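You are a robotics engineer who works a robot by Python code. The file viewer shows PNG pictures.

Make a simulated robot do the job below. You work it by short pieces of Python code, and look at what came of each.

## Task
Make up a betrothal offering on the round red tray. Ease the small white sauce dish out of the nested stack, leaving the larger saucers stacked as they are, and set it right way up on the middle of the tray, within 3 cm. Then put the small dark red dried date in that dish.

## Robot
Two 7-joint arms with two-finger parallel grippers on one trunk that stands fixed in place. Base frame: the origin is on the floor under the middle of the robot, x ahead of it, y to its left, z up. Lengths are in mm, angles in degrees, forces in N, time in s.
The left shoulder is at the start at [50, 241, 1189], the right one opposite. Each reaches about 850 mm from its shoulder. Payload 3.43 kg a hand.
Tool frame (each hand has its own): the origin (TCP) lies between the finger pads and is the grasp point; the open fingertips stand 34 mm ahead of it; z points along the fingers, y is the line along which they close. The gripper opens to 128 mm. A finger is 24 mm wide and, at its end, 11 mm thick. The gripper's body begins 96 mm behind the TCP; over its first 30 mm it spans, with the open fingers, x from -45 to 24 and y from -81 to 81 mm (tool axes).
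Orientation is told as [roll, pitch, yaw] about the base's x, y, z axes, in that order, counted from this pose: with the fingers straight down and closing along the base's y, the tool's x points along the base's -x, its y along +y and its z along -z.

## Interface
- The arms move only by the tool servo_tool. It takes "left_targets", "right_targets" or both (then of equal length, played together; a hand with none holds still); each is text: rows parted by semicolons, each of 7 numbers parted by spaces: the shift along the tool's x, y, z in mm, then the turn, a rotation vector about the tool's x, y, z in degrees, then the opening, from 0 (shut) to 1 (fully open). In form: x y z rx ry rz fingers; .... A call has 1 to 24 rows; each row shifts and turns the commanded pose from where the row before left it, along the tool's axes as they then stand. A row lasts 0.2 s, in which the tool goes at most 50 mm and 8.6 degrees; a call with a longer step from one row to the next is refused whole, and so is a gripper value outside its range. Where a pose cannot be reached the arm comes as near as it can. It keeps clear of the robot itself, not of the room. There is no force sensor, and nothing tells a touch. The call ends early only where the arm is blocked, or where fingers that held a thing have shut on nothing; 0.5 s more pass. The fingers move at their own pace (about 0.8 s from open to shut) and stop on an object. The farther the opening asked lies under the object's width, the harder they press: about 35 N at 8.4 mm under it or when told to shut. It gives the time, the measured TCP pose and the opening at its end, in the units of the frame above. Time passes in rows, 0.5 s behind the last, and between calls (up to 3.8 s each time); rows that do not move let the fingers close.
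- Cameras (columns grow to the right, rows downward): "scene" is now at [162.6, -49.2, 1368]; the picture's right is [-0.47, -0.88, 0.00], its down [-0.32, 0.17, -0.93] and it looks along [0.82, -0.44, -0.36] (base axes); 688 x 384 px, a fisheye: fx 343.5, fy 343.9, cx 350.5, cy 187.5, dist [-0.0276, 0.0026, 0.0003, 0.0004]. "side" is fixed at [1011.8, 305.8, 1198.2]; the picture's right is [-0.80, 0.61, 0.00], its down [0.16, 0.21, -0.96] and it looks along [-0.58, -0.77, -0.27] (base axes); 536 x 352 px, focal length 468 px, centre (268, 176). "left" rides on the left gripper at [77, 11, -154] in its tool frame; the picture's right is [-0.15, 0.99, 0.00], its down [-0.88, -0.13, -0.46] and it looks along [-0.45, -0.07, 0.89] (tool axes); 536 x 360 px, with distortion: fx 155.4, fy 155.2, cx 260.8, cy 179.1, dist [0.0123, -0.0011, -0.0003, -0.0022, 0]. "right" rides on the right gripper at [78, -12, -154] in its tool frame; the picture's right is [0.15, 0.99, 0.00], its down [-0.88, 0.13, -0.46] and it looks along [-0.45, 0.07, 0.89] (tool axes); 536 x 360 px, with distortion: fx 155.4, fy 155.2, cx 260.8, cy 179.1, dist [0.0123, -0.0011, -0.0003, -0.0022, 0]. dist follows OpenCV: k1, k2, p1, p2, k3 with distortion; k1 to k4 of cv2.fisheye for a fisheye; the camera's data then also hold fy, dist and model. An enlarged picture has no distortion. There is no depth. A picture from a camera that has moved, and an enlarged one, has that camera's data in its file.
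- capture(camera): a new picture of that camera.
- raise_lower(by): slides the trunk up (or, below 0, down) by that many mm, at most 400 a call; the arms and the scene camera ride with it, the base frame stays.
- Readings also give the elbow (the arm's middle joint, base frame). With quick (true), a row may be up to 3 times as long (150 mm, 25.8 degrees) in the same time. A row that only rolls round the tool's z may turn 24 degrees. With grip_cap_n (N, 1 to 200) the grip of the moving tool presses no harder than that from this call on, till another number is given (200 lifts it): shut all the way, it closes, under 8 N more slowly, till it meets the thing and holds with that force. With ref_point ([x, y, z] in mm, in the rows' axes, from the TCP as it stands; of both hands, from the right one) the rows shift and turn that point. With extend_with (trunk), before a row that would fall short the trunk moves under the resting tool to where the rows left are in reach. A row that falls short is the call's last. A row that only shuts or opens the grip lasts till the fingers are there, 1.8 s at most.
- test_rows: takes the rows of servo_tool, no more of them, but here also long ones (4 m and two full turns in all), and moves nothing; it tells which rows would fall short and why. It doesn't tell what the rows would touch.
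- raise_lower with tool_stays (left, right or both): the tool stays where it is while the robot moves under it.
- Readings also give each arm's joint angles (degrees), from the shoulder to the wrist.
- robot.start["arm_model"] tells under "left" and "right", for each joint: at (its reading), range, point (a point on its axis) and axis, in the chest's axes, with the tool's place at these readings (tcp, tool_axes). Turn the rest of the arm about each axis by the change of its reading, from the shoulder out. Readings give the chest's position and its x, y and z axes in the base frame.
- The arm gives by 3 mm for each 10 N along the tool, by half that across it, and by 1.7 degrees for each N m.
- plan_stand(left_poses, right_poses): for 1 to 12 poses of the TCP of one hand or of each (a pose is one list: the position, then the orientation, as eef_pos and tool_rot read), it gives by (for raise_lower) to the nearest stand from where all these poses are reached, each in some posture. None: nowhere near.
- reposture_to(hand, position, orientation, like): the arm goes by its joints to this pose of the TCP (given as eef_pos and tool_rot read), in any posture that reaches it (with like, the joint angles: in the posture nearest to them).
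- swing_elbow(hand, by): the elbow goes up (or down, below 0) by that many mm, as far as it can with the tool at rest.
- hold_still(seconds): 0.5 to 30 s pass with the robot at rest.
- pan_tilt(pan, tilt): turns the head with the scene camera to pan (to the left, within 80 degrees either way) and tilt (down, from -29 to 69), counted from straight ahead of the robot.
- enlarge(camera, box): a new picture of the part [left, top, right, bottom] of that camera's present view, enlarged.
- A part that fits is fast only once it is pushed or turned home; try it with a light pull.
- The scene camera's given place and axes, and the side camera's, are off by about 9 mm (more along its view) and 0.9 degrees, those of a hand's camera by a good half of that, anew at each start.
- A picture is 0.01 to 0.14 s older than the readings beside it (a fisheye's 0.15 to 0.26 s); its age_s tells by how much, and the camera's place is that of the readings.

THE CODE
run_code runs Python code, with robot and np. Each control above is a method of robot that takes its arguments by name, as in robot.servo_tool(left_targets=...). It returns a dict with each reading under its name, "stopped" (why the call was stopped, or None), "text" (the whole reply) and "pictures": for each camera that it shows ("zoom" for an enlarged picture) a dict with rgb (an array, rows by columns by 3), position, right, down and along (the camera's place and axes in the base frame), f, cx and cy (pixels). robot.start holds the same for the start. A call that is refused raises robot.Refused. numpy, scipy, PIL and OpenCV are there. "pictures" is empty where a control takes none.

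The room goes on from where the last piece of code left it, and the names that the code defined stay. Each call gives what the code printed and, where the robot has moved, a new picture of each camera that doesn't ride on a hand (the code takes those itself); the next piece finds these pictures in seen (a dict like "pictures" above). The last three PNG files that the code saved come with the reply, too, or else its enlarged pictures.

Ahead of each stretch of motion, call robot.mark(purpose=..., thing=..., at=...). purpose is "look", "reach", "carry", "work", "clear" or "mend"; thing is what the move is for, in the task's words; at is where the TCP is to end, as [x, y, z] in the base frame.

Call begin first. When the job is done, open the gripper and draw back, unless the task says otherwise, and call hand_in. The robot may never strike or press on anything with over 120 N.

Request:
begin()

```text
The code runs in /workdir/runs/start0.
t: 0.0
left_eef_pos: [371.5, -27.6, 1102.2]
left_tool_rot: [-0.1, 0.1, 0.1]
left_finger_gap: 128.3
left_joint angles: [110.9, 8.8, -85.7, 94.1, -68.7, 95.7, -92.7]
left_elbow: [338.7, 268.8, 1302.4]
right_eef_pos: [259.7, -355.4, 1131.9]
right_tool_rot: [0.1, 0.1, 0.0]
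right_finger_gap: 128.1
right_joint angles: [21.6, 108.2, 10.8, 129.0, -55.1, 103.2, -138.7]
right_elbow: [33.5, -536.4, 1288.6]
trunk travel left (down, up): [-360.0, 41.0]
chest position: [0.3, 0.4, 1188.8]
chest axes: [[1.0, 0.0, 0.0], [0.0, 1.0, 0.0], [0.0, 0.0, 1.0]]
head pan, tilt: [-28.0, 21.4]
at 0 s; pictures: scene, side
```

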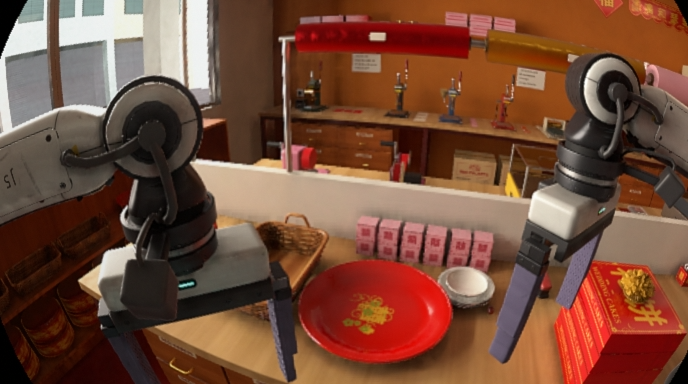

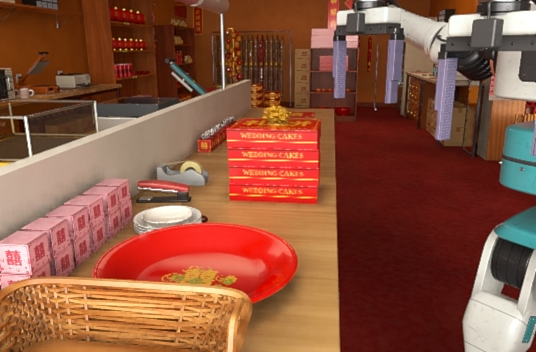

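```python
from PIL import Image
print(robot.start.keys())
for k,v in robot.start['pictures'].items():
    print(k,{a:b for a,b in v.items() if a!='rgb'})
print(robot.start['arm_model'])
z1=robot.enlarge(camera='scene',box=[420,250,520,325])
z2=robot.enlarge(camera='side',box=[120,190,220,250])
z3=robot.enlarge(camera='scene',box=[280,240,520,380])
for z in (z1,z2,z3):
    print(z['text'])
    print({a:b for a,b in z['pictures']['zoom'].items() if a!='rgb'}, z['pictures']['zoom']['rgb'].shape)
```

```text
dict_keys(['stopped', 'text', 't', 'left_eef_pos', 'left_tool_rot', 'left_finger_gap', 'left_joint angles', 'left_elbow', 'right_eef_pos', 'right_tool_rot', 'right_finger_gap', 'right_joint angles', 'right_elbow', 'trunk travel left (down, up)', 'chest position', 'chest axes', 'head pan, tilt', 'pictures', 'arm_model'])
scene {'position': array([ 162.6,  -49.2, 1368. ]), 'right': array([-0.4688, -0.8833,  0.    ]), 'down': array([-0.3222,  0.171 , -0.9311]), 'along': array([ 0.8224, -0.4365, -0.3648]), 'f': 343.5, 'cx': 350.5, 'cy': 187.5, 'fy': 343.9, 'dist': array([-0.0276,  0.0026,  0.0003,  0.0004]), 'model': 'fisheye', 'age_s': 0.23}
right {'position': array([ 182.8, -368.4, 1286.9]), 'right': array([-1.460e-01,  9.893e-01,  7.000e-04]), 'down': array([0.881 , 0.1297, 0.455 ]), 'along': array([ 0.4501,  0.0671, -0.8904]), 'f': 155.4, 'cx': 260.8, 'cy': 179.1, 'fy': 155.2, 'dist': array([ 0.0123, -0.0011, -0.0003, -0.0022,  0.    ]), 'model': 'radial', 'age_s': 0.033}
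left {'position': array([ 293.8,  -16.5, 1255.8]), 'right': array([ 1.452e-01,  9.894e-01, -3.000e-04]), 'down': array([ 0.8804, -0.1291,  0.4564]), 'along': array([ 0.4515, -0.0665, -0.8898]), 'f': 155.4, 'cx': 260.8, 'cy': 179.1, 'fy': 155.2, 'dist': array([ 0.0123, -0.0011, -0.0003, -0.0022,  0.    ]), 'model': 'radial', 'age_s': 0.024}
side {'position': array([1011.8,  305.8, 1198.2]), 'right': array([-0.795 ,  0.6066,  0.    ]), 'down': array([ 0.1616,  0.2117, -0.9639]), 'along': array([-0.5847, -0.7663, -0.2663]), 'f': 467.7, 'cx': 268.0, 'cy': 176.0, 'age_s': 0.051}
{'left': {'at': [110.94, 8.8, -85.68, 94.09, -68.71, 95.65, -92.75], 'range': [[-66.0, 170.0], [-23.0, 147.0], [-147.0, 147.0], [2.0, 144.0], [-164.0, 164.0], [-115.0, 115.0], [-172.0, 172.0]], 'point': [[50.0, 176.8, 0.0], [50.0, 241.2, 0.0], [135.8, 255.4, 32.9], [338.4, 268.9, 112.0], [361.7, 175.1, 128.8], [371.8, -27.6, 149.1], [371.8, -27.7, 94.1]], 'axis': [[0.0, -1.0, 0.0], [-0.3575, 0.0, 0.9339], [-0.9229, -0.1531, -0.3532], [0.3672, -0.0745, -0.9272], [-0.0494, 0.9938, -0.0994], [0.9988, 0.0497, 0.0001], [-0.0001, 0.0009, 1.0]], 'slides': [False, False, False, False, False, False, False], 'tcp': [371.8, -27.8, -86.9], 'tool_axes': [[-1.0, -0.0017, -0.0001], [-0.0017, 1.0, -0.0009], [0.0001, -0.0009, -1.0]]}, 'right': {'at': [21.65, 108.18, 10.76, 128.96, -55.1, 103.16, -138.71], 'range': [[-66.0, 170.0], [-23.0, 147.0], [-147.0, 147.0], [2.0, 144.0], [-164.0, 164.0], [-115.0, 115.0], [-172.0, 172.0]], 'point': [[50.0, -176.7, 0.0], [50.0, -241.1, 0.0], [39.3, -329.5, 27.0], [31.3, -534.5, 100.5], [110.4, -486.8, 133.5], [259.6, -355.7, 179.9], [259.6, -355.7, 124.9]], 'axis': [[0.0, -1.0, 0.0], [-0.9295, 0.0, -0.3689], [-0.1151, -0.9501, 0.2901], [-0.5179, 0.3066, 0.7986], [0.7315, 0.6428, 0.2276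], [-0.6601, 0.7512, 0.0], [0.0, 0.0, -1.0]], 'slides': [False, False, False, False, False, False, False], 'tcp': [259.6, -355.7, -56.1], 'tool_axes': [[-1.0, -0.0002, 0.0], [-0.0002, 1.0, 0.0], [0.0, 0.0, -1.0]]}}
5.37 times; it has an f, cx and cy of its own
{'position': array([ 162.6,  -49.2, 1368. ]), 'right': array([-0.4688, -0.8833,  0.    ]), 'down': array([-0.3222,  0.171 , -0.9311]), 'along': array([ 0.8224, -0.4365, -0.3648]), 'f': 1844.2, 'cx': -383.3, 'cy': -262.6, 'age_s': 0.23} (688, 688, 3)
5.36 times; it has an f, cx and cy of its own
{'position': array([1011.8,  305.8, 1198.2]), 'right': array([-0.795 ,  0.6066,  0.    ]), 'down': array([ 0.1616,  0.2117, -0.9639]), 'along': array([-0.5847, -0.7663, -0.2663]), 'f': 2507.1, 'cx': 793.3, 'cy': -59.8, 'age_s': 0.051} (352, 536, 3)
2.32 times; it has an f, cx and cy of its own
{'position': array([ 162.6,  -49.2, 1368. ]), 'right': array([-0.4688, -0.8833,  0.    ]), 'down': array([-0.3222,  0.171 , -0.9311]), 'along': array([ 0.8224, -0.4365, -0.3648]), 'f': 798.3, 'cx': 188.6, 'cy': -1.2, 'age_s': 0.23} (688, 688, 3)
at 0 s; pictures: 002_zoom.png, 003_zoom.png, 004_zoom.png
```

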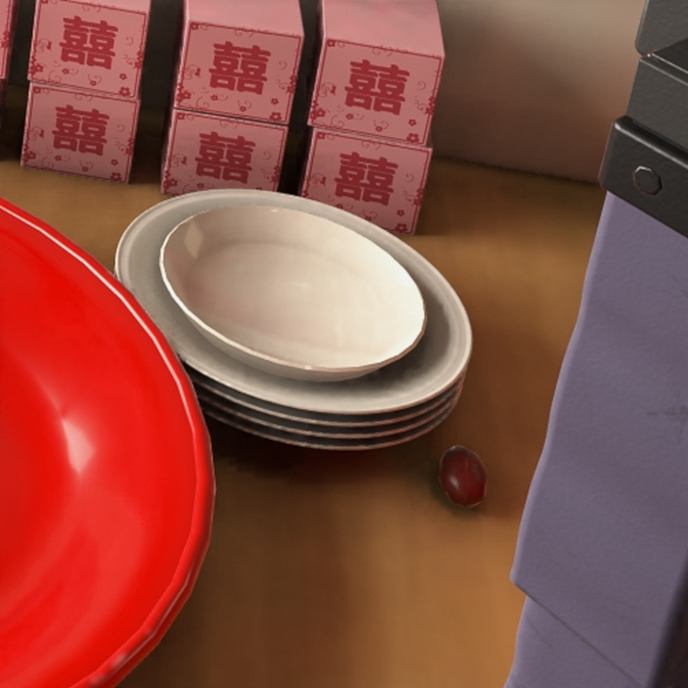

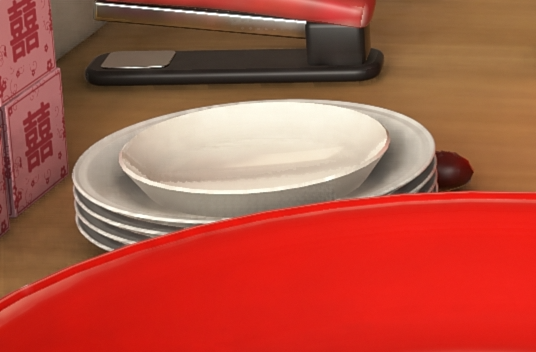

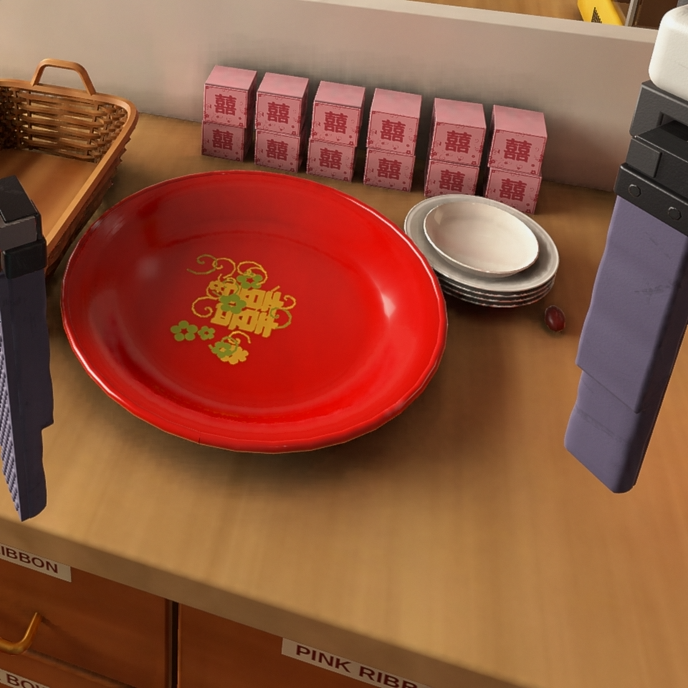

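```python
import cv2
from scipy.spatial.transform import Rotation as Rot
def save(p,name,scale=1):
    im=Image.fromarray(p['rgb'] if isinstance(p,dict) else p)
    if scale!=1: im=im.resize((int(im.width*scale),int(im.height*scale)),Image.LANCZOS)
    im.save(name)
cl=robot.capture(camera='left')['pictures']['left']
cr=robot.capture(camera='right')['pictures']['right']
save(cl,'l.png',2); save(cr,'r.png',2)
Z1=z1['pictures']['zoom'];Z2=z2['pictures']['zoom'];Z3=z3['pictures']['zoom']
```

```text
at 0 s; pictures: l.png, r.png
```

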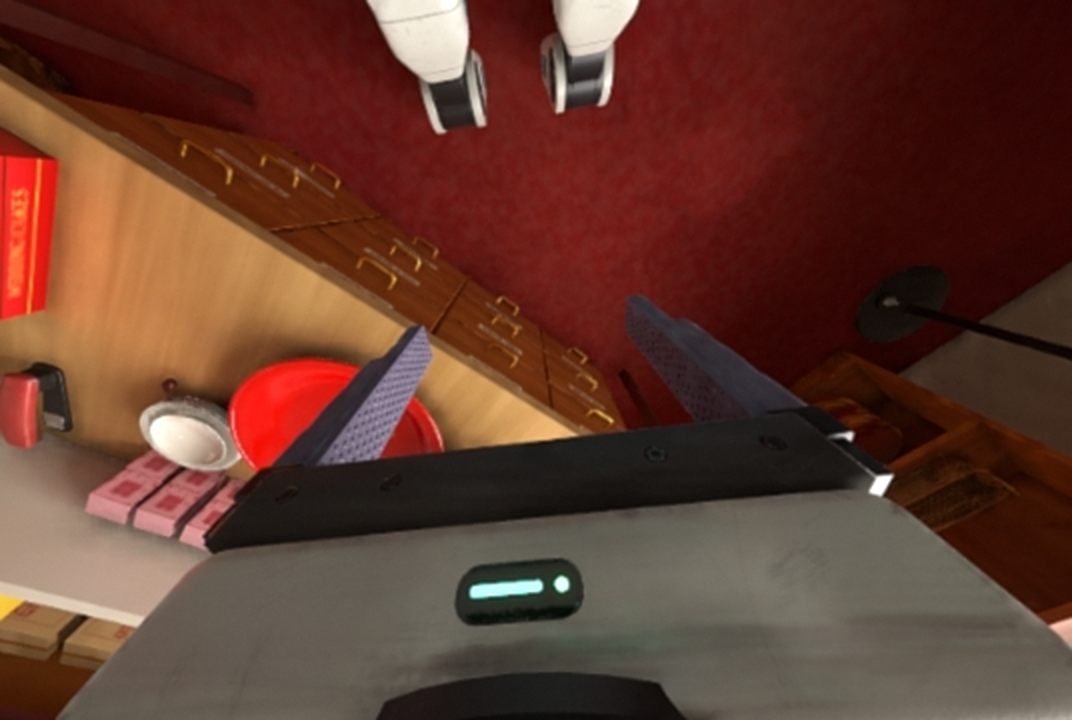

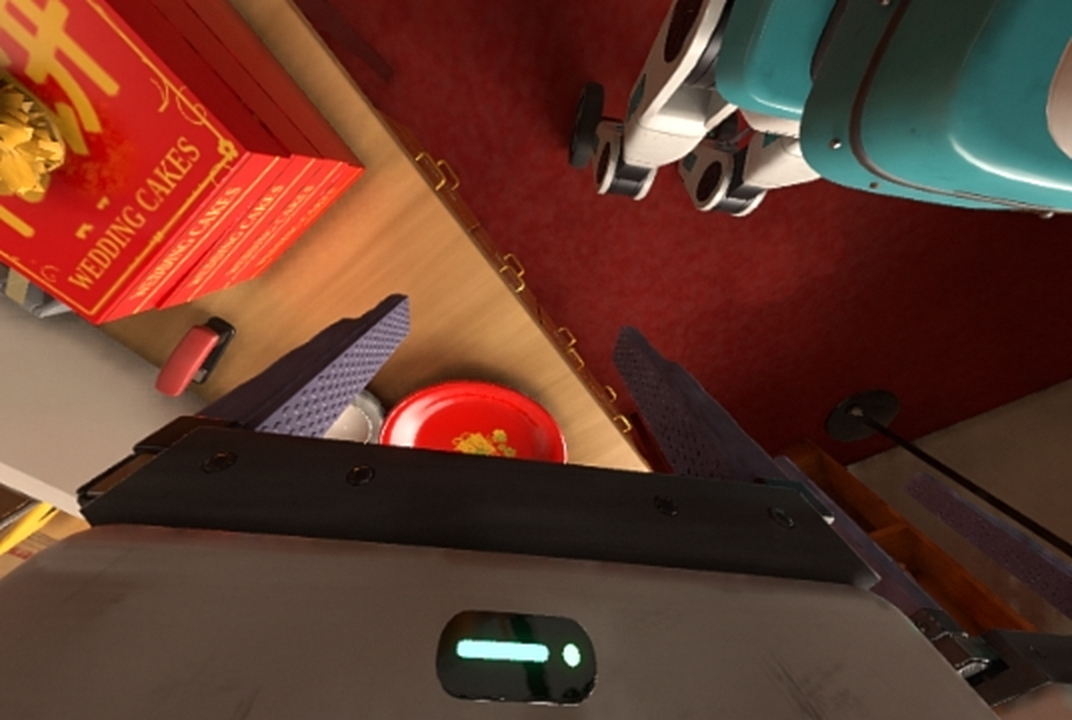

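```python
def ray(p,u,v):
    fx=p['f']; fy=p.get('fy',fx)
    K=np.array([[fx,0,p['cx']],[0,fy,p['cy']],[0,0,1.]])
    pt=np.array([[[u,v]]],float)
    m=p.get('model')
    if m=='fisheye':
        x,y=cv2.fisheye.undistortPoints(pt,K,np.array(p['dist'],float))[0,0]
    elif m=='radial':
        x,y=cv2.undistortPointsIter(pt,K,np.array(p['dist'],float),None,None,(cv2.TERM_CRITERIA_COUNT|cv2.TERM_CRITERIA_EPS,100,1e-9))[0,0]
    else:
        x,y=(u-p['cx'])/fx,(v-p['cy'])/fy
    d=x*np.array(p['right'])+y*np.array(p['down'])+np.array(p['along'])
    return np.array(p['position'],float),d/np.linalg.norm(d)
def proj(p,P):
    P=np.atleast_2d(np.array(P,float))
    Rm=np.array([p['right'],p['down'],p['along']])
    c=(P-p['position'])@Rm.T
    fx=p['f']; fy=p.get('fy',fx)
    K=np.array([[fx,0,p['cx']],[0,fy,p['cy']],[0,0,1.]])
    m=p.get('model')
    if m=='fisheye':
        uv=cv2.fisheye.projectPoints(c[None],np.zeros(3),np.zeros(3),K,np.array(p['dist'],float))[0][0]
    elif m=='radial':
        uv=cv2.projectPoints(c,np.zeros(3),np.zeros(3),K,np.array(p['dist'],float))[0][:,0]
    else:
        uv=np.c_[c[:,0]/c[:,2]*fx+p['cx'],c[:,1]/c[:,2]*fy+p['cy']]
    return uv
def tri(rays):
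    A=np.zeros((3,3));b=np.zeros(3)
    for o,d in rays:
        M=np.eye(3)-np.outer(d,d);A+=M;b+=M@o
    P=np.linalg.solve(A,b)
    return P,[round(float(np.linalg.norm(np.cross(P-o,d))),1) for o,d in rays]
def onz(p,u,v,z):
    o,d=ray(p,u,v); return o+d*(z-o[2])/d[2]
np.set_printoptions(precision=1,suppress=True)
print(tri([ray(Z1,462,476),ray(Z2,450,169)]))
print(tri([ray(Z1,462,476),ray(Z2,450,169),ray(cl,85,193)]))
print(tri([ray(Z1,293,287),ray(Z2,254,148)]))
ZL=robot.enlarge(camera='left',box=[60,175,130,245])['pictures']['zoom']
ZR=robot.enlarge(camera='right',box=[150,170,300,250])['pictures']['zoom']
Z4=robot.enlarge(camera='side',box=[80,190,310,320])['pictures']['zoom']
```

```text
(array([ 509.8, -610.5,  818.1]), [11.0, 11.0])
(array([ 500.1, -620.3,  814.6]), [18.0, 10.8, 16.1])
(array([ 600.8, -609.4,  848.1]), [10.2, 10.2])
at 0 s; pictures: 007_zoom.png, 008_zoom.png, 009_zoom.png
```

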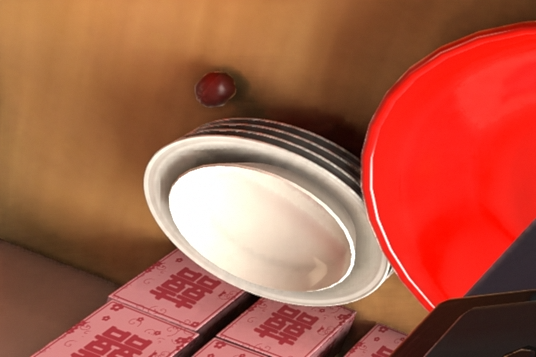

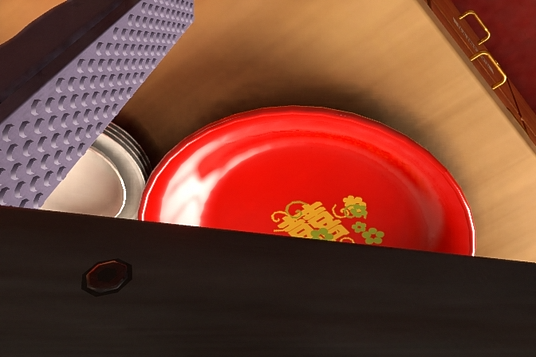

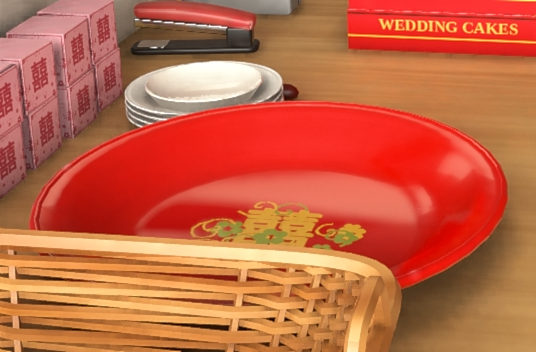

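```python
F1=robot.enlarge(camera='scene',box=[480,255,600,375])['pictures']['zoom']
F2=robot.enlarge(camera='side',box=[320,50,470,150])['pictures']['zoom']
F3=robot.enlarge(camera='right',box=[180,120,340,220])['pictures']['zoom']
R0=np.diag([-1.,1,-1])
def rpy2R(r): return Rot.from_euler('xyz',r,degrees=True).as_matrix()@R0
def R2rpy(R): return Rot.from_matrix(R@R0.T).as_euler('xyz',degrees=True)
def tips(rd,h):
    R=rpy2R(rd[h+'_tool_rot']);P=np.array(rd[h+'_eef_pos']);g=rd[h+'_finger_gap']/2
    return np.array([P+R@[x,s*y,34] for s in(-1,1) for y in (g,g+11) for x in(-12,12)])
def overlay(p,pts,name,scale=2,col=(0,255,0),r=2):
    im=cv2.resize(p['rgb'],None,fx=scale,fy=scale,interpolation=cv2.INTER_CUBIC)
    if len(pts):
        for u,v in proj(p,pts):
            if abs(u)<5000 and abs(v)<5000: cv2.circle(im,(int(round((u+.5)*scale-.5)),int(round((v+.5)*scale-.5))),r,col,-1)
    Image.fromarray(im).save(name)
T=np.r_[tips(robot.start,'left'),tips(robot.start,'right')]
overlay(F1,T,'a.png',1.5);overlay(F2,T,'b.png');overlay(F3,T,'c.png')
```

```text
at 0 s; pictures: a.png, b.png, c.png
```

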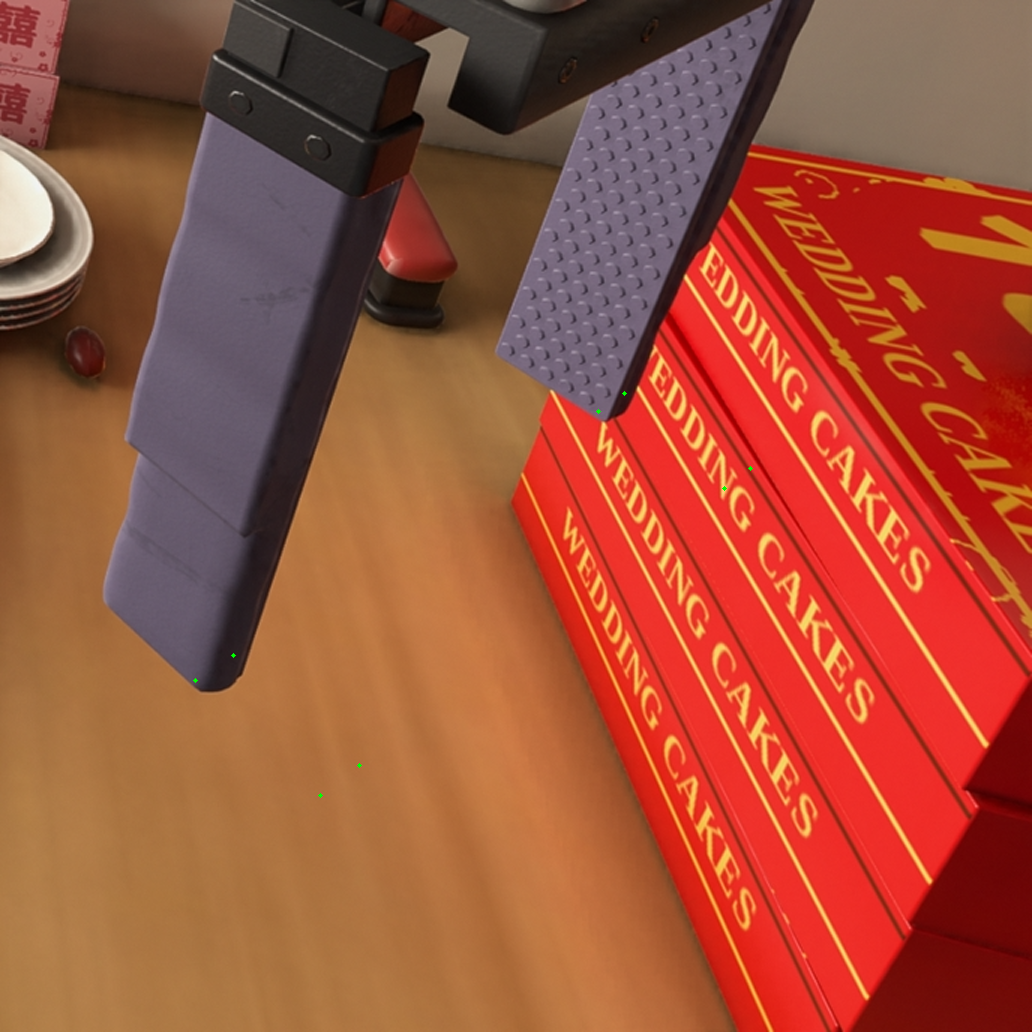

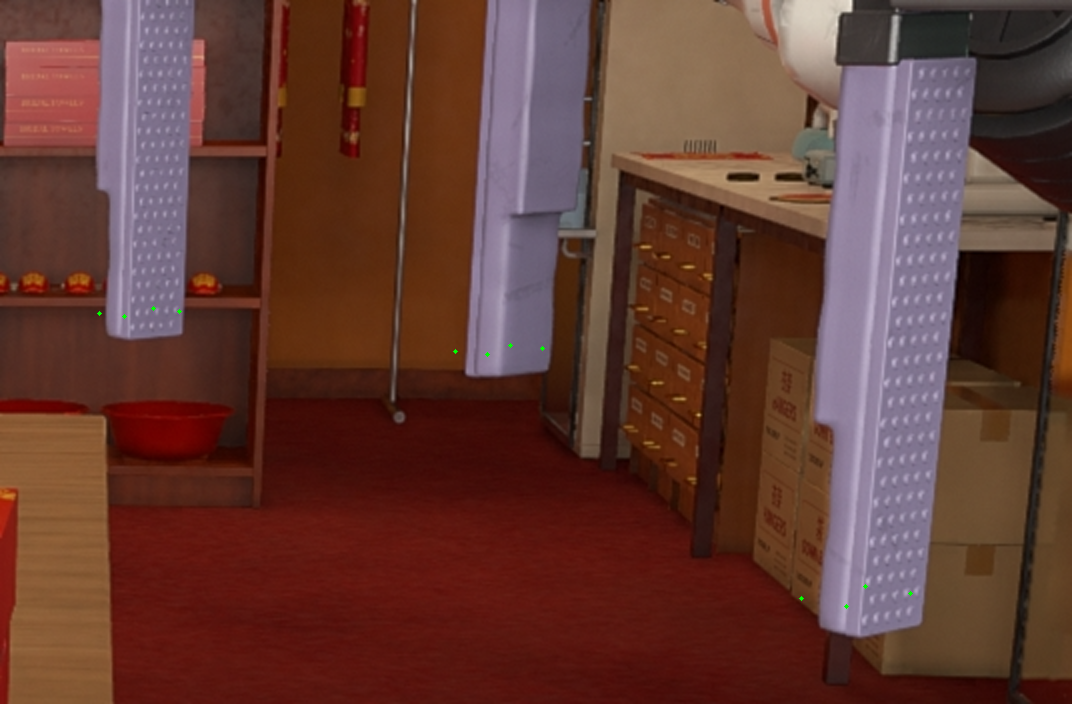

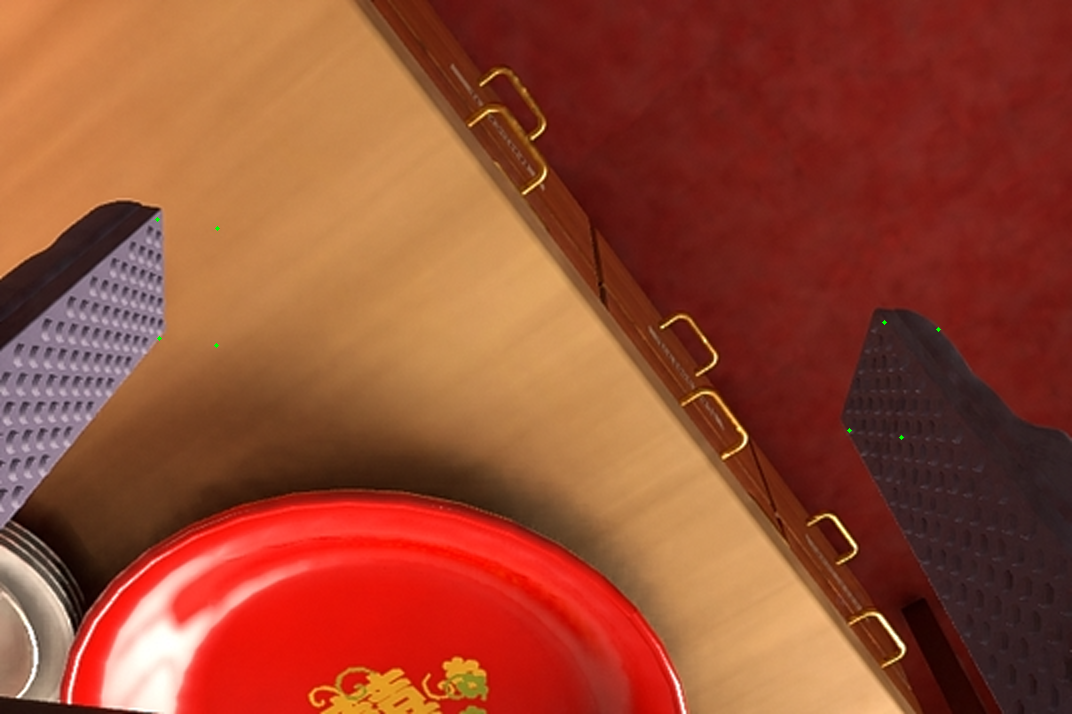

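```python
F4=robot.enlarge(camera='scene',box=[235,290,330,384])['pictures']['zoom']
F5=robot.enlarge(camera='left',box=[180,120,340,220])['pictures']['zoom']
F6=robot.enlarge(camera='side',box=[210,95,340,215])['pictures']['zoom']
overlay(F4,T,'a.png',1.5);overlay(F5,T,'b.png');overlay(F6,[],'c.png')
print(robot.start['left_tool_rot'],robot.start['left_eef_pos'])
```

```text
[-0.1, 0.1, 0.1] [371.5, -27.6, 1102.2]
at 0 s; pictures: a.png, b.png, c.png
```

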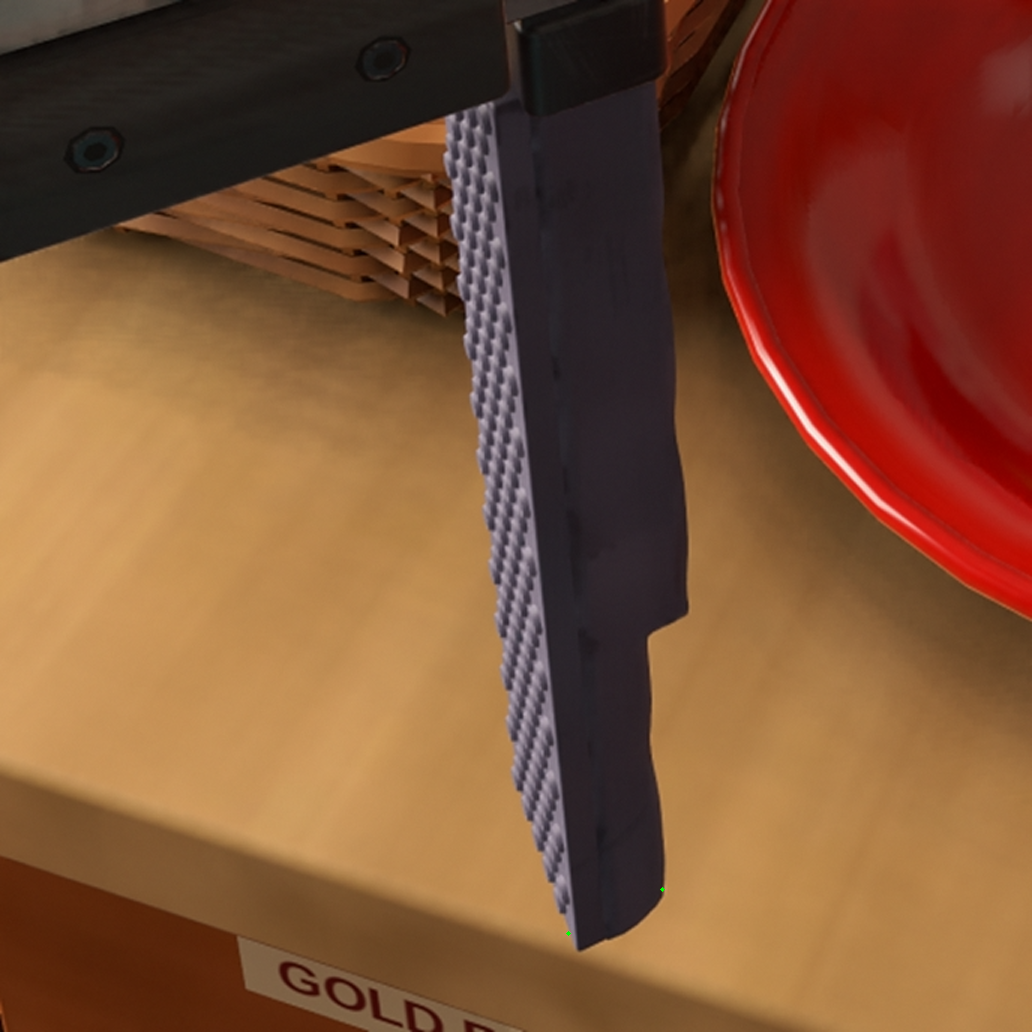

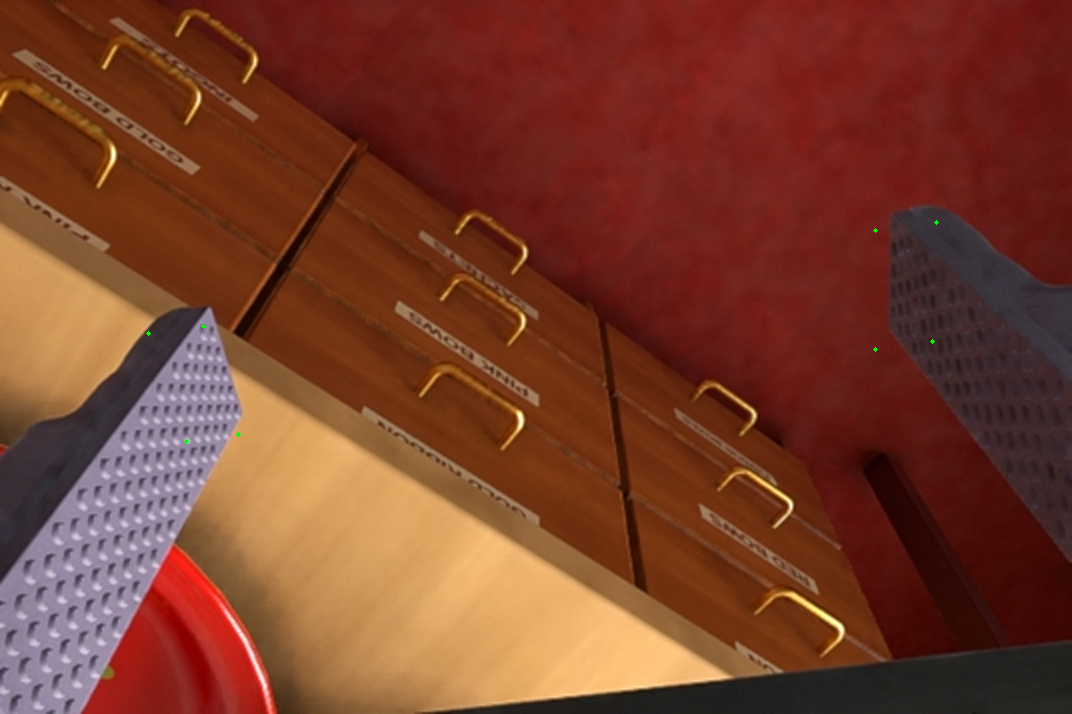

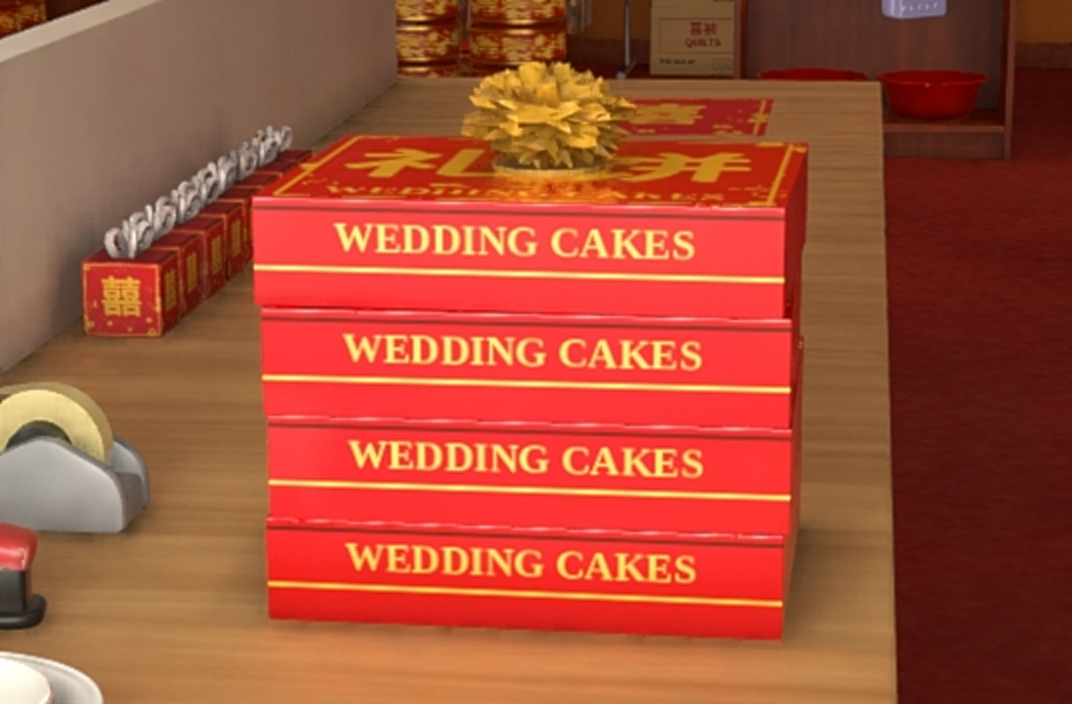

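```python
F7=robot.enlarge(camera='right',box=[20,50,200,210])['pictures']['zoom']
F8=robot.enlarge(camera='left',box=[0,60,140,270])['pictures']['zoom']
F9=robot.enlarge(camera='scene',box=[540,245,688,384])['pictures']['zoom']
overlay(F7,[],'a.png',2);overlay(F8,[],'b.png');overlay(F9,[],'c.png',1.5)
```

```text
at 0 s; pictures: a.png, b.png, c.png
```

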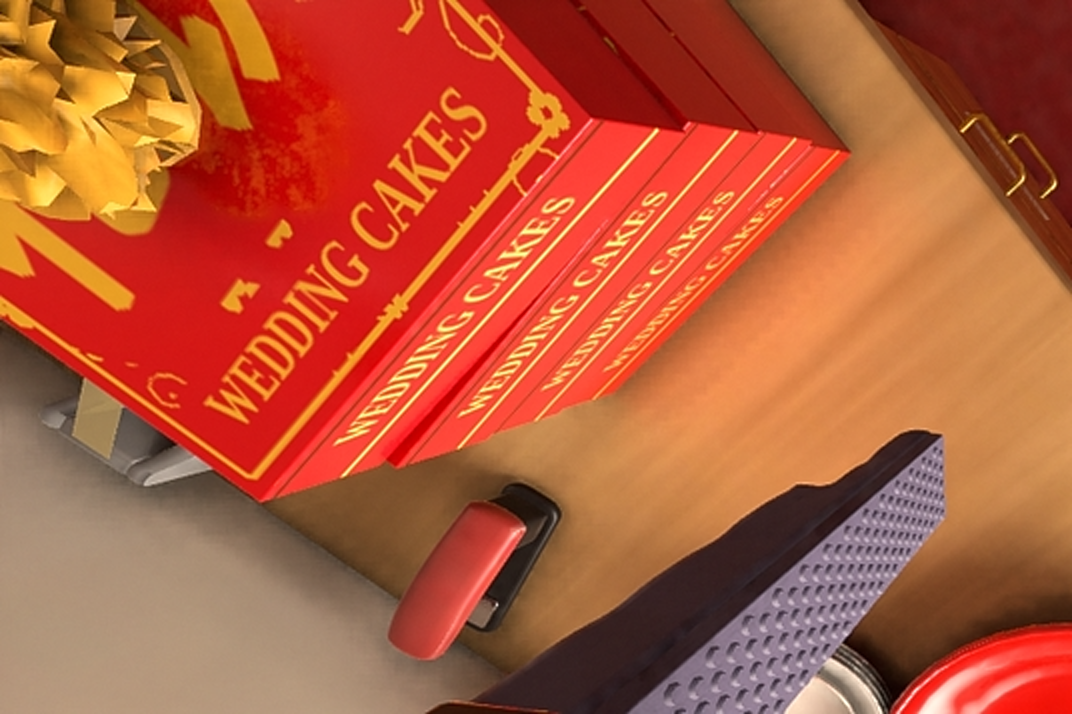

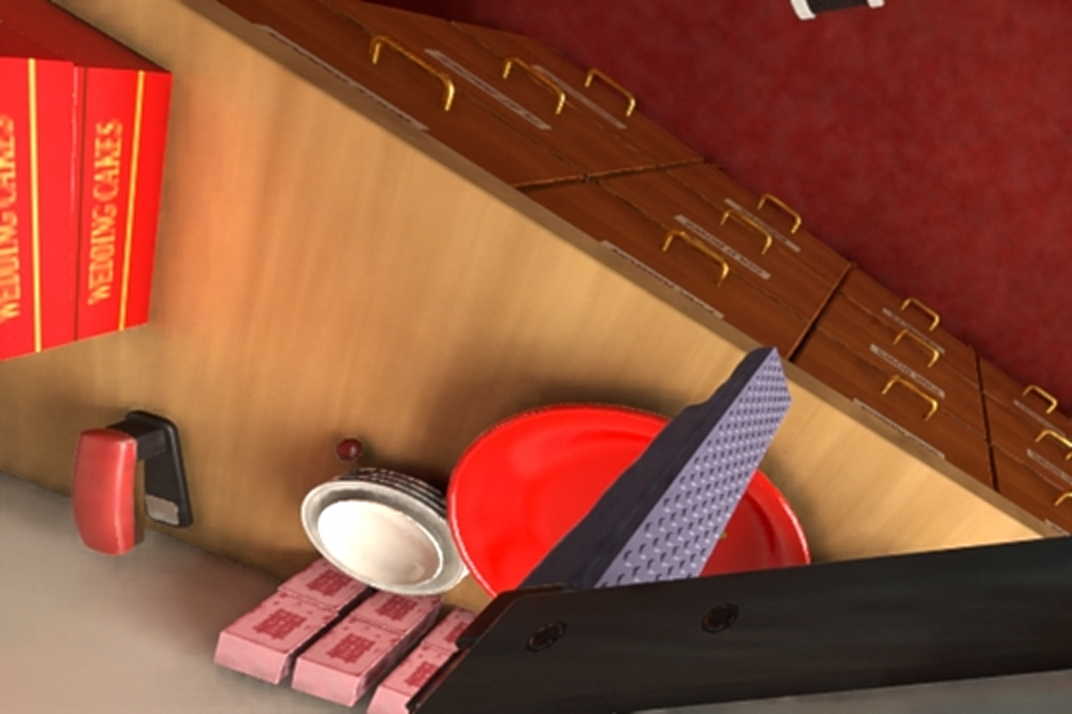

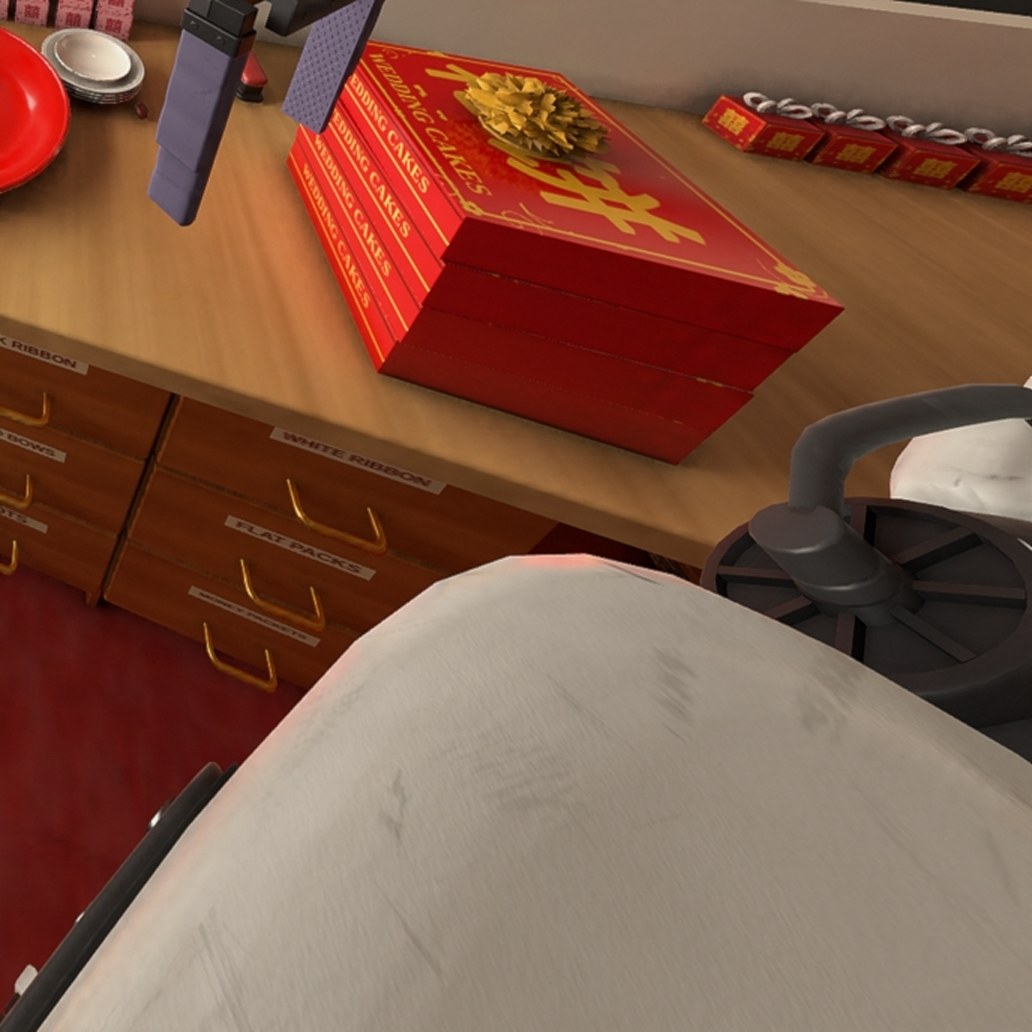

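```python
from scipy.optimize import least_squares
for p,c in [(Z1,'scene'),(Z3,'scene'),(F1,'scene'),(F4,'scene'),(F9,'scene'),(Z2,'side'),(Z4,'side'),(F2,'side'),(F6,'side'),(ZL,'left'),(F5,'left'),(F8,'left'),(cl,'left'),(ZR,'right'),(F3,'right'),(F7,'right'),(cr,'right')]: p['cam']=c
def toolpt(rd,h,x,s,z=34):
    return np.array(rd[h+'_eef_pos'])+rpy2R(rd[h+'_tool_rot'])@[x,s*rd[h+'_finger_gap']/2,z]
S=robot.start
def px(u,v,s): return ((u+.5)/s-.5,(v+.5)/s-.5)
known=[(F1,px(497,353,1.5),toolpt(S,'right',-12,-1)),(F1,px(607,422,1.5),toolpt(S,'right',12,-1)),(F1,px(243,676,1.5),toolpt(S,'right',12,1)),
(F4,px(579,951,1.5),toolpt(S,'left',12,-1)),
(F2,px(128,338,2),toolpt(S,'right',-12,-1)),(F2,px(182,334,2),toolpt(S,'right',12,-1)),(F2,px(466,375,2),toolpt(S,'right',-12,1)),(F2,px(858,637,2),toolpt(S,'left',-12,-1)),(F2,px(921,625,2),toolpt(S,'left',12,-1)),
(F3,px(160,208,2),toolpt(S,'right',12,-1)),(F3,px(164,335,2),toolpt(S,'right',-12,-1)),(F3,px(877,309,2),toolpt(S,'right',12,1)),(F3,px(841,421,2),toolpt(S,'right',-12,1)),
(F5,px(209,307,2),toolpt(S,'left',12,-1)),(F5,px(242,414,2),toolpt(S,'left',-12,-1)),(F5,px(893,212,2),toolpt(S,'left',12,1)),(F5,px(890,331,2),toolpt(S,'left',-12,1))]
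feats={
'ctr':[(F6,px(785,209,2)),(F7,px(592,118,2)),(F9,px(466,218,1.5))],
'ctl':[(F6,px(253,197,2)),(F7,px(261,501,2))],
'cbr':[(F6,px(781,640,2)),(F7,px(850,153,2)),(F8,px(172,73,2)),(F9,px(380,372,1.5))],
'cbl':[(F6,px(270,619,2)),(F7,px(616,392,2)),(F8,px(147,323,2)),(F9,px(288,161,1.5)),(F1,px(511,500,1.5))],
'ctbr':[(F6,px(808,143,2)),(F9,px(844,308,1.5))],
'ctbl':[(F6,px(345,135,2)),(F9,px(562,73,1.5))],
'date':[(Z1,(462,476)),(ZL,(215,89))],
'f0':[(Z3,(232,304)),(Z4,(271,236))],
'f1':[(Z3,(183,331)),(ZR,(372,236))],
'f2':[(Z3,(206,333)),(ZR,(359,227)),(Z4,(322,247))],
'f3':[(Z3,(224,349)),(ZR,(358,210)),(Z4,(344,237))],
'hw1':[(F9,px(289,481,1.5)),(F8,px(448,110,2)),(F7,px(1008,195,2))],
'hw2':[(F9,px(370,509,1.5)),(F8,px(373,65,2)),(F7,px(961,131,2))],
'hp1':[(F8,px(720,283,2)),(F5,px(98,187,2)),(F3,px(524,192,2))],
'hp2':[(F8,px(664,250,2)),(F9,px(45,394,1.5)),(F3,px(470,124,2))],
'hg1':[(F5,px(420,397,2)),(F3,px(683,404,2))],
'hg2':[(F5,px(502,449,2)),(F3,px(723,457,2))],
}
cams=['scene','side','left','right']
def fix(p,e):
    Rm=np.array([p['right'],p['down'],p['along']]).T
    U,_,Vt=np.linalg.svd(Rm);Rm=U@Vt
    q=dict(p); q['position']=p['position']+Rm@e[:3]
    R2=Rm@Rot.from_rotvec(np.radians(e[3:6])).as_matrix()
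    q['right'],q['down'],q['along']=R2.T
    return q
def angres(q,uv,P,s_mm):
    o,d=ray(q,*uv); v=P-o; L=np.linalg.norm(v)
    return np.cross(d,v/L)/np.hypot(0.0015,s_mm/L)
names=list(feats)
def res(x):
    E={c:x[6*i:6*i+6] for i,c in enumerate(cams)}
    r=[]
    for c in cams:
        k=1 if c in('scene','side') else .6
        r.append(E[c]/(k*np.array([7,7,14,.7,.7,.7])))
    for p,uv,P in known: r.append(angres(fix(p,E[p['cam']]),uv,P,.8))
    for i,n in enumerate(names):
        for p,uv in feats[n]: r.append(angres(fix(p,E[p['cam']]),uv,x[24+3*i:27+3*i],.5))
    return np.concatenate(r)
x0=np.r_[np.zeros(24),np.concatenate([tri([ray(p,*uv) for p,uv in feats[n]])[0] for n in names])]
sol=least_squares(res,x0,loss='soft_l1')
E={c:sol.x[6*i:6*i+6] for i,c in enumerate(cams)}
np.set_printoptions(precision=2,suppress=True,linewidth=160)
print(E)
for i,n in enumerate(names): print(n,sol.x[24+3*i:27+3*i])
print(np.linalg.norm(sol.fun[24:].reshape(-1,3),axis=1))
```

```text
{'scene': array([  8.62,   0.48, -14.14,  -1.  ,   0.22,  -0.16]), 'side': array([-8.  , -7.37, -4.27, -0.03,  0.26,  0.2 ]), 'left': array([-5.02, 23.93,  7.59,  5.93,  1.23, -2.81]), 'right': array([ 6.03, -1.63, 11.98, -0.86, -0.1 ,  0.27])}
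ctr [ 189.11 -565.3   996.51]
ctl [ 353.   -741.66  995.67]
cbr [ 186.78 -563.99  801.77]
cbl [ 354.25 -736.8   795.63]
ctbr [  47.16 -698.71  997.03]
ctbl [ 209.61 -876.18  995.2 ]
date [ 496.54 -632.56  789.59]
f0 [ 659.61 -375.05  802.64]
f1 [ 658.32 -320.17  796.09]
f2 [ 639.23 -335.78  803.5 ]
f3 [ 616.03 -340.48  802.3 ]
hw1 [ 195.58 -504.62  664.47]
hw2 [ 158.91 -531.34  694.46]
hp1 [ 399.26 -342.71  517.33]
hp2 [ 347.66 -385.79  557.93]
hg1 [ 622.2  -160.88  385.32]
hg2 [698.04 -97.07 340.1 ]
[ 0.48  0.21  0.24  1.19  0.57  0.53  0.61  0.16  0.34  0.42  0.17  0.7   0.64  4.32  2.68  2.38  3.66  0.43  0.24  0.42  0.37  0.17  2.28  1.16 12.62  0.35
  0.49  1.27  2.08  1.42  0.91  0.15  0.09  0.29  0.19  9.35  3.98  0.18  0.19  0.71  0.6   1.19  1.38  0.58  0.56  0.63  0.21  0.47  1.68  3.75  7.26  0.87
  4.66  0.82  2.87  0.87  0.66 26.79  1.61  1.98  2.43  1.67  1.85]
at 0 s; pictures: none, as the robot has not moved
```

```python
feats.update({
'hw1':[(F9,px(289,481,1.5)),(F8,px(448,110,2))],
'hw2':[(F9,px(370,509,1.5)),(F8,px(373,65,2))],
'hw3':[(F9,px(242,561,1.5)),(F8,px(559,114,2)),(F7,px(1008,195,2))],
'hw4':[(F9,px(314,588,1.5)),(F8,px(504,78,2)),(F7,px(961,131,2))],
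'hp1':[(F5,px(187,124,2)),(F3,px(524,192,2))],
'hp2':[(F5,px(103,69,2)),(F9,px(28,475,1.5)),(F3,px(470,124,2))],
'hg1':[(F5,px(441,300,2)),(F3,px(683,404,2))],
'hg2':[(F5,px(508,344,2)),(F3,px(723,457,2))]})
names=list(feats)
x0=np.r_[np.zeros(24),np.concatenate([tri([ray(p,*uv) for p,uv in feats[n]])[0] for n in names])]
sol=least_squares(res,x0,loss='soft_l1')
E={c:sol.x[6*i:6*i+6] for i,c in enumerate(cams)}
print(E)
for i,n in enumerate(names): print(n,sol.x[24+3*i:27+3*i])
print(np.linalg.norm(sol.fun[24:].reshape(-1,3),axis=1))
```

```text
{'scene': array([  5.55,   0.49, -11.69,  -1.3 ,   0.54,  -0.54]), 'side': array([-1.62, -4.74,  2.5 ,  0.15,  0.  , -0.01]), 'left': array([-3.48,  3.27,  2.75, -0.04,  0.43, -0.19]), 'right': array([ 5.93,  0.61, 11.96, -0.2 , -0.08,  0.02])}
ctr [ 188.54 -566.73  997.12]
ctl [ 352.91 -740.78  996.64]
cbr [ 184.53 -567.4   798.31]
cbl [ 350.74 -737.05  797.68]
ctbr [  45.09 -702.57  997.82]
ctbl [ 207.84 -879.72  996.01]
date [ 493.42 -633.59  806.58]
f0 [ 654.5  -375.56  802.04]
f1 [ 651.06 -320.14  796.49]
f2 [ 633.7  -336.02  802.74]
f3 [ 610.63 -340.7   801.73]
hw1 [ 198.39 -583.26  545.38]
hw2 [ 145.36 -639.34  545.97]
hp1 [ 437.73 -340.07  344.97]
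hp2 [ 384.64 -394.81  347.39]
hg1 [ 624.96 -154.22  347.19]
hg2 [ 679.32 -100.23  343.63]
hw3 [ 198.33 -583.83  342.05]
hw4 [ 143.52 -636.19  349.46]
[0.36 0.36 0.78 1.1  0.42 0.5  0.59 0.21 0.34 0.58 0.37 0.52 0.86 0.42 0.59 0.47 0.1  0.38 0.21 0.52 0.   0.   0.63 0.81 0.76 0.92 0.47 0.94 0.27 1.32 0.75
 0.16 0.09 0.02 0.01 0.1  0.09 0.08 0.08 0.06 0.05 0.79 0.66 0.32 0.09 0.18 0.17 0.11 0.1  0.85 0.78 0.31 0.31 0.34 0.82 0.48 0.06 0.06 0.33 0.36 0.2  0.38
 0.53 0.27 0.54 0.32]
at 0 s; pictures: none, as the robot has not moved
```

```python
C=lambda p: fix(p,E[p['cam']])
circ={
'dish':[(Z1,[(160,259),(172,230),(205,210),(250,205),(300,212),(350,230),(400,264),(426,315),(415,346),(380,365),(330,371),(280,363),(230,342),(185,308)]),
        (Z2,[(119,157),(135,134),(190,112),(280,102),(350,110),(389,139),(365,166),(310,186),(230,194),(160,187)]),
        (ZL,[(168,200),(180,174),(220,163),(270,171),(320,197),(350,232),(355,258),(340,283),(300,292),(250,282),(200,254),(175,224)])],
'saucer':[(Z1,[(115,260),(130,222),(170,197),(230,189),(300,197),(370,221),(430,262),(464,306),(472,345),(455,383),(410,407),(350,414),(280,404),(220,381)]),
        (Z2,[(72,177),(90,147),(140,120),(200,105),(290,98),(370,106),(420,126),(436,150),(420,177),(170,221),(110,209),(80,192)]),
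        (ZL,[(144,185),(155,153),(200,135),(250,139),(300,157),(350,190),(388,260),(370,293),(320,306),(270,299),(220,278),(170,239)])],
'tray':[(Z3,[(61,300),(75,245),(120,201),(180,177),(245,170),(310,180),(370,206),(420,250),(447,315),(430,380),(380,425),(260,452),(190,441),(120,405),(80,360)]),
        (Z4,[(30,220),(60,172),(130,132),(210,108),(300,101),(400,112),(470,140),(508,190),(490,240),(420,280)]),
        (ZR,[(139,210),(160,163),(210,124),(290,106),(360,115),(420,148),(463,195),(476,240)])]}
def cres(q,uv,c):
    P=onz(q,*uv,c[2]); v=P[:2]-c[:2]; a=np.arctan2(v[1],v[0])
    aa=a+np.linspace(-.5,.5,41)
    Q=np.c_[c[0]+c[3]*np.cos(aa),c[1]+c[3]*np.sin(aa),np.full(41,c[2])]
    o,d=ray(q,*uv)
    W=Q-o; W=W-np.outer(W@d,d)
    i=np.clip(np.argmin((W**2).sum(1)),1,39); t=W[i+1]-W[i-1]; t/=np.linalg.norm(t)
    return np.cross(W[i],t)@d
def cpts(c,n=60):
    a=np.linspace(0,2*np.pi,n,endpoint=False); return np.c_[c[0]+c[3]*np.cos(a),c[1]+c[3]*np.sin(a),np.full(n,c[2])]
fit={}
for n,x0 in [('dish',[590,-625,840,55]),('saucer',[590,-625,830,75]),('tray',[650,-375,840,180])]:
    obs=[(C(p),uv) for p,l in circ[n] for uv in l]
    s=least_squares(lambda c:np.array([cres(q,uv,c) for q,uv in obs]),np.array(x0,float),loss='soft_l1')
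    fit[n]=s.x; print(n,s.x,np.std(s.fun))
P=np.concatenate([cpts(fit[n]) for n in fit])
overlay(C(Z1),P,'a.png',1.5);overlay(C(Z2),P,'b.png',2);overlay(C(Z3),P,'c.png',1.5)
```

```text
dish [ 586.17 -628.35  839.25   55.84] 0.49548289072726154
saucer [ 586.14 -628.52  834.4    74.77] 0.48777811551436356
tray [ 642.25 -387.69  835.69  178.31] 1.0694862003653711
at 0 s; pictures: a.png, b.png, c.png
```

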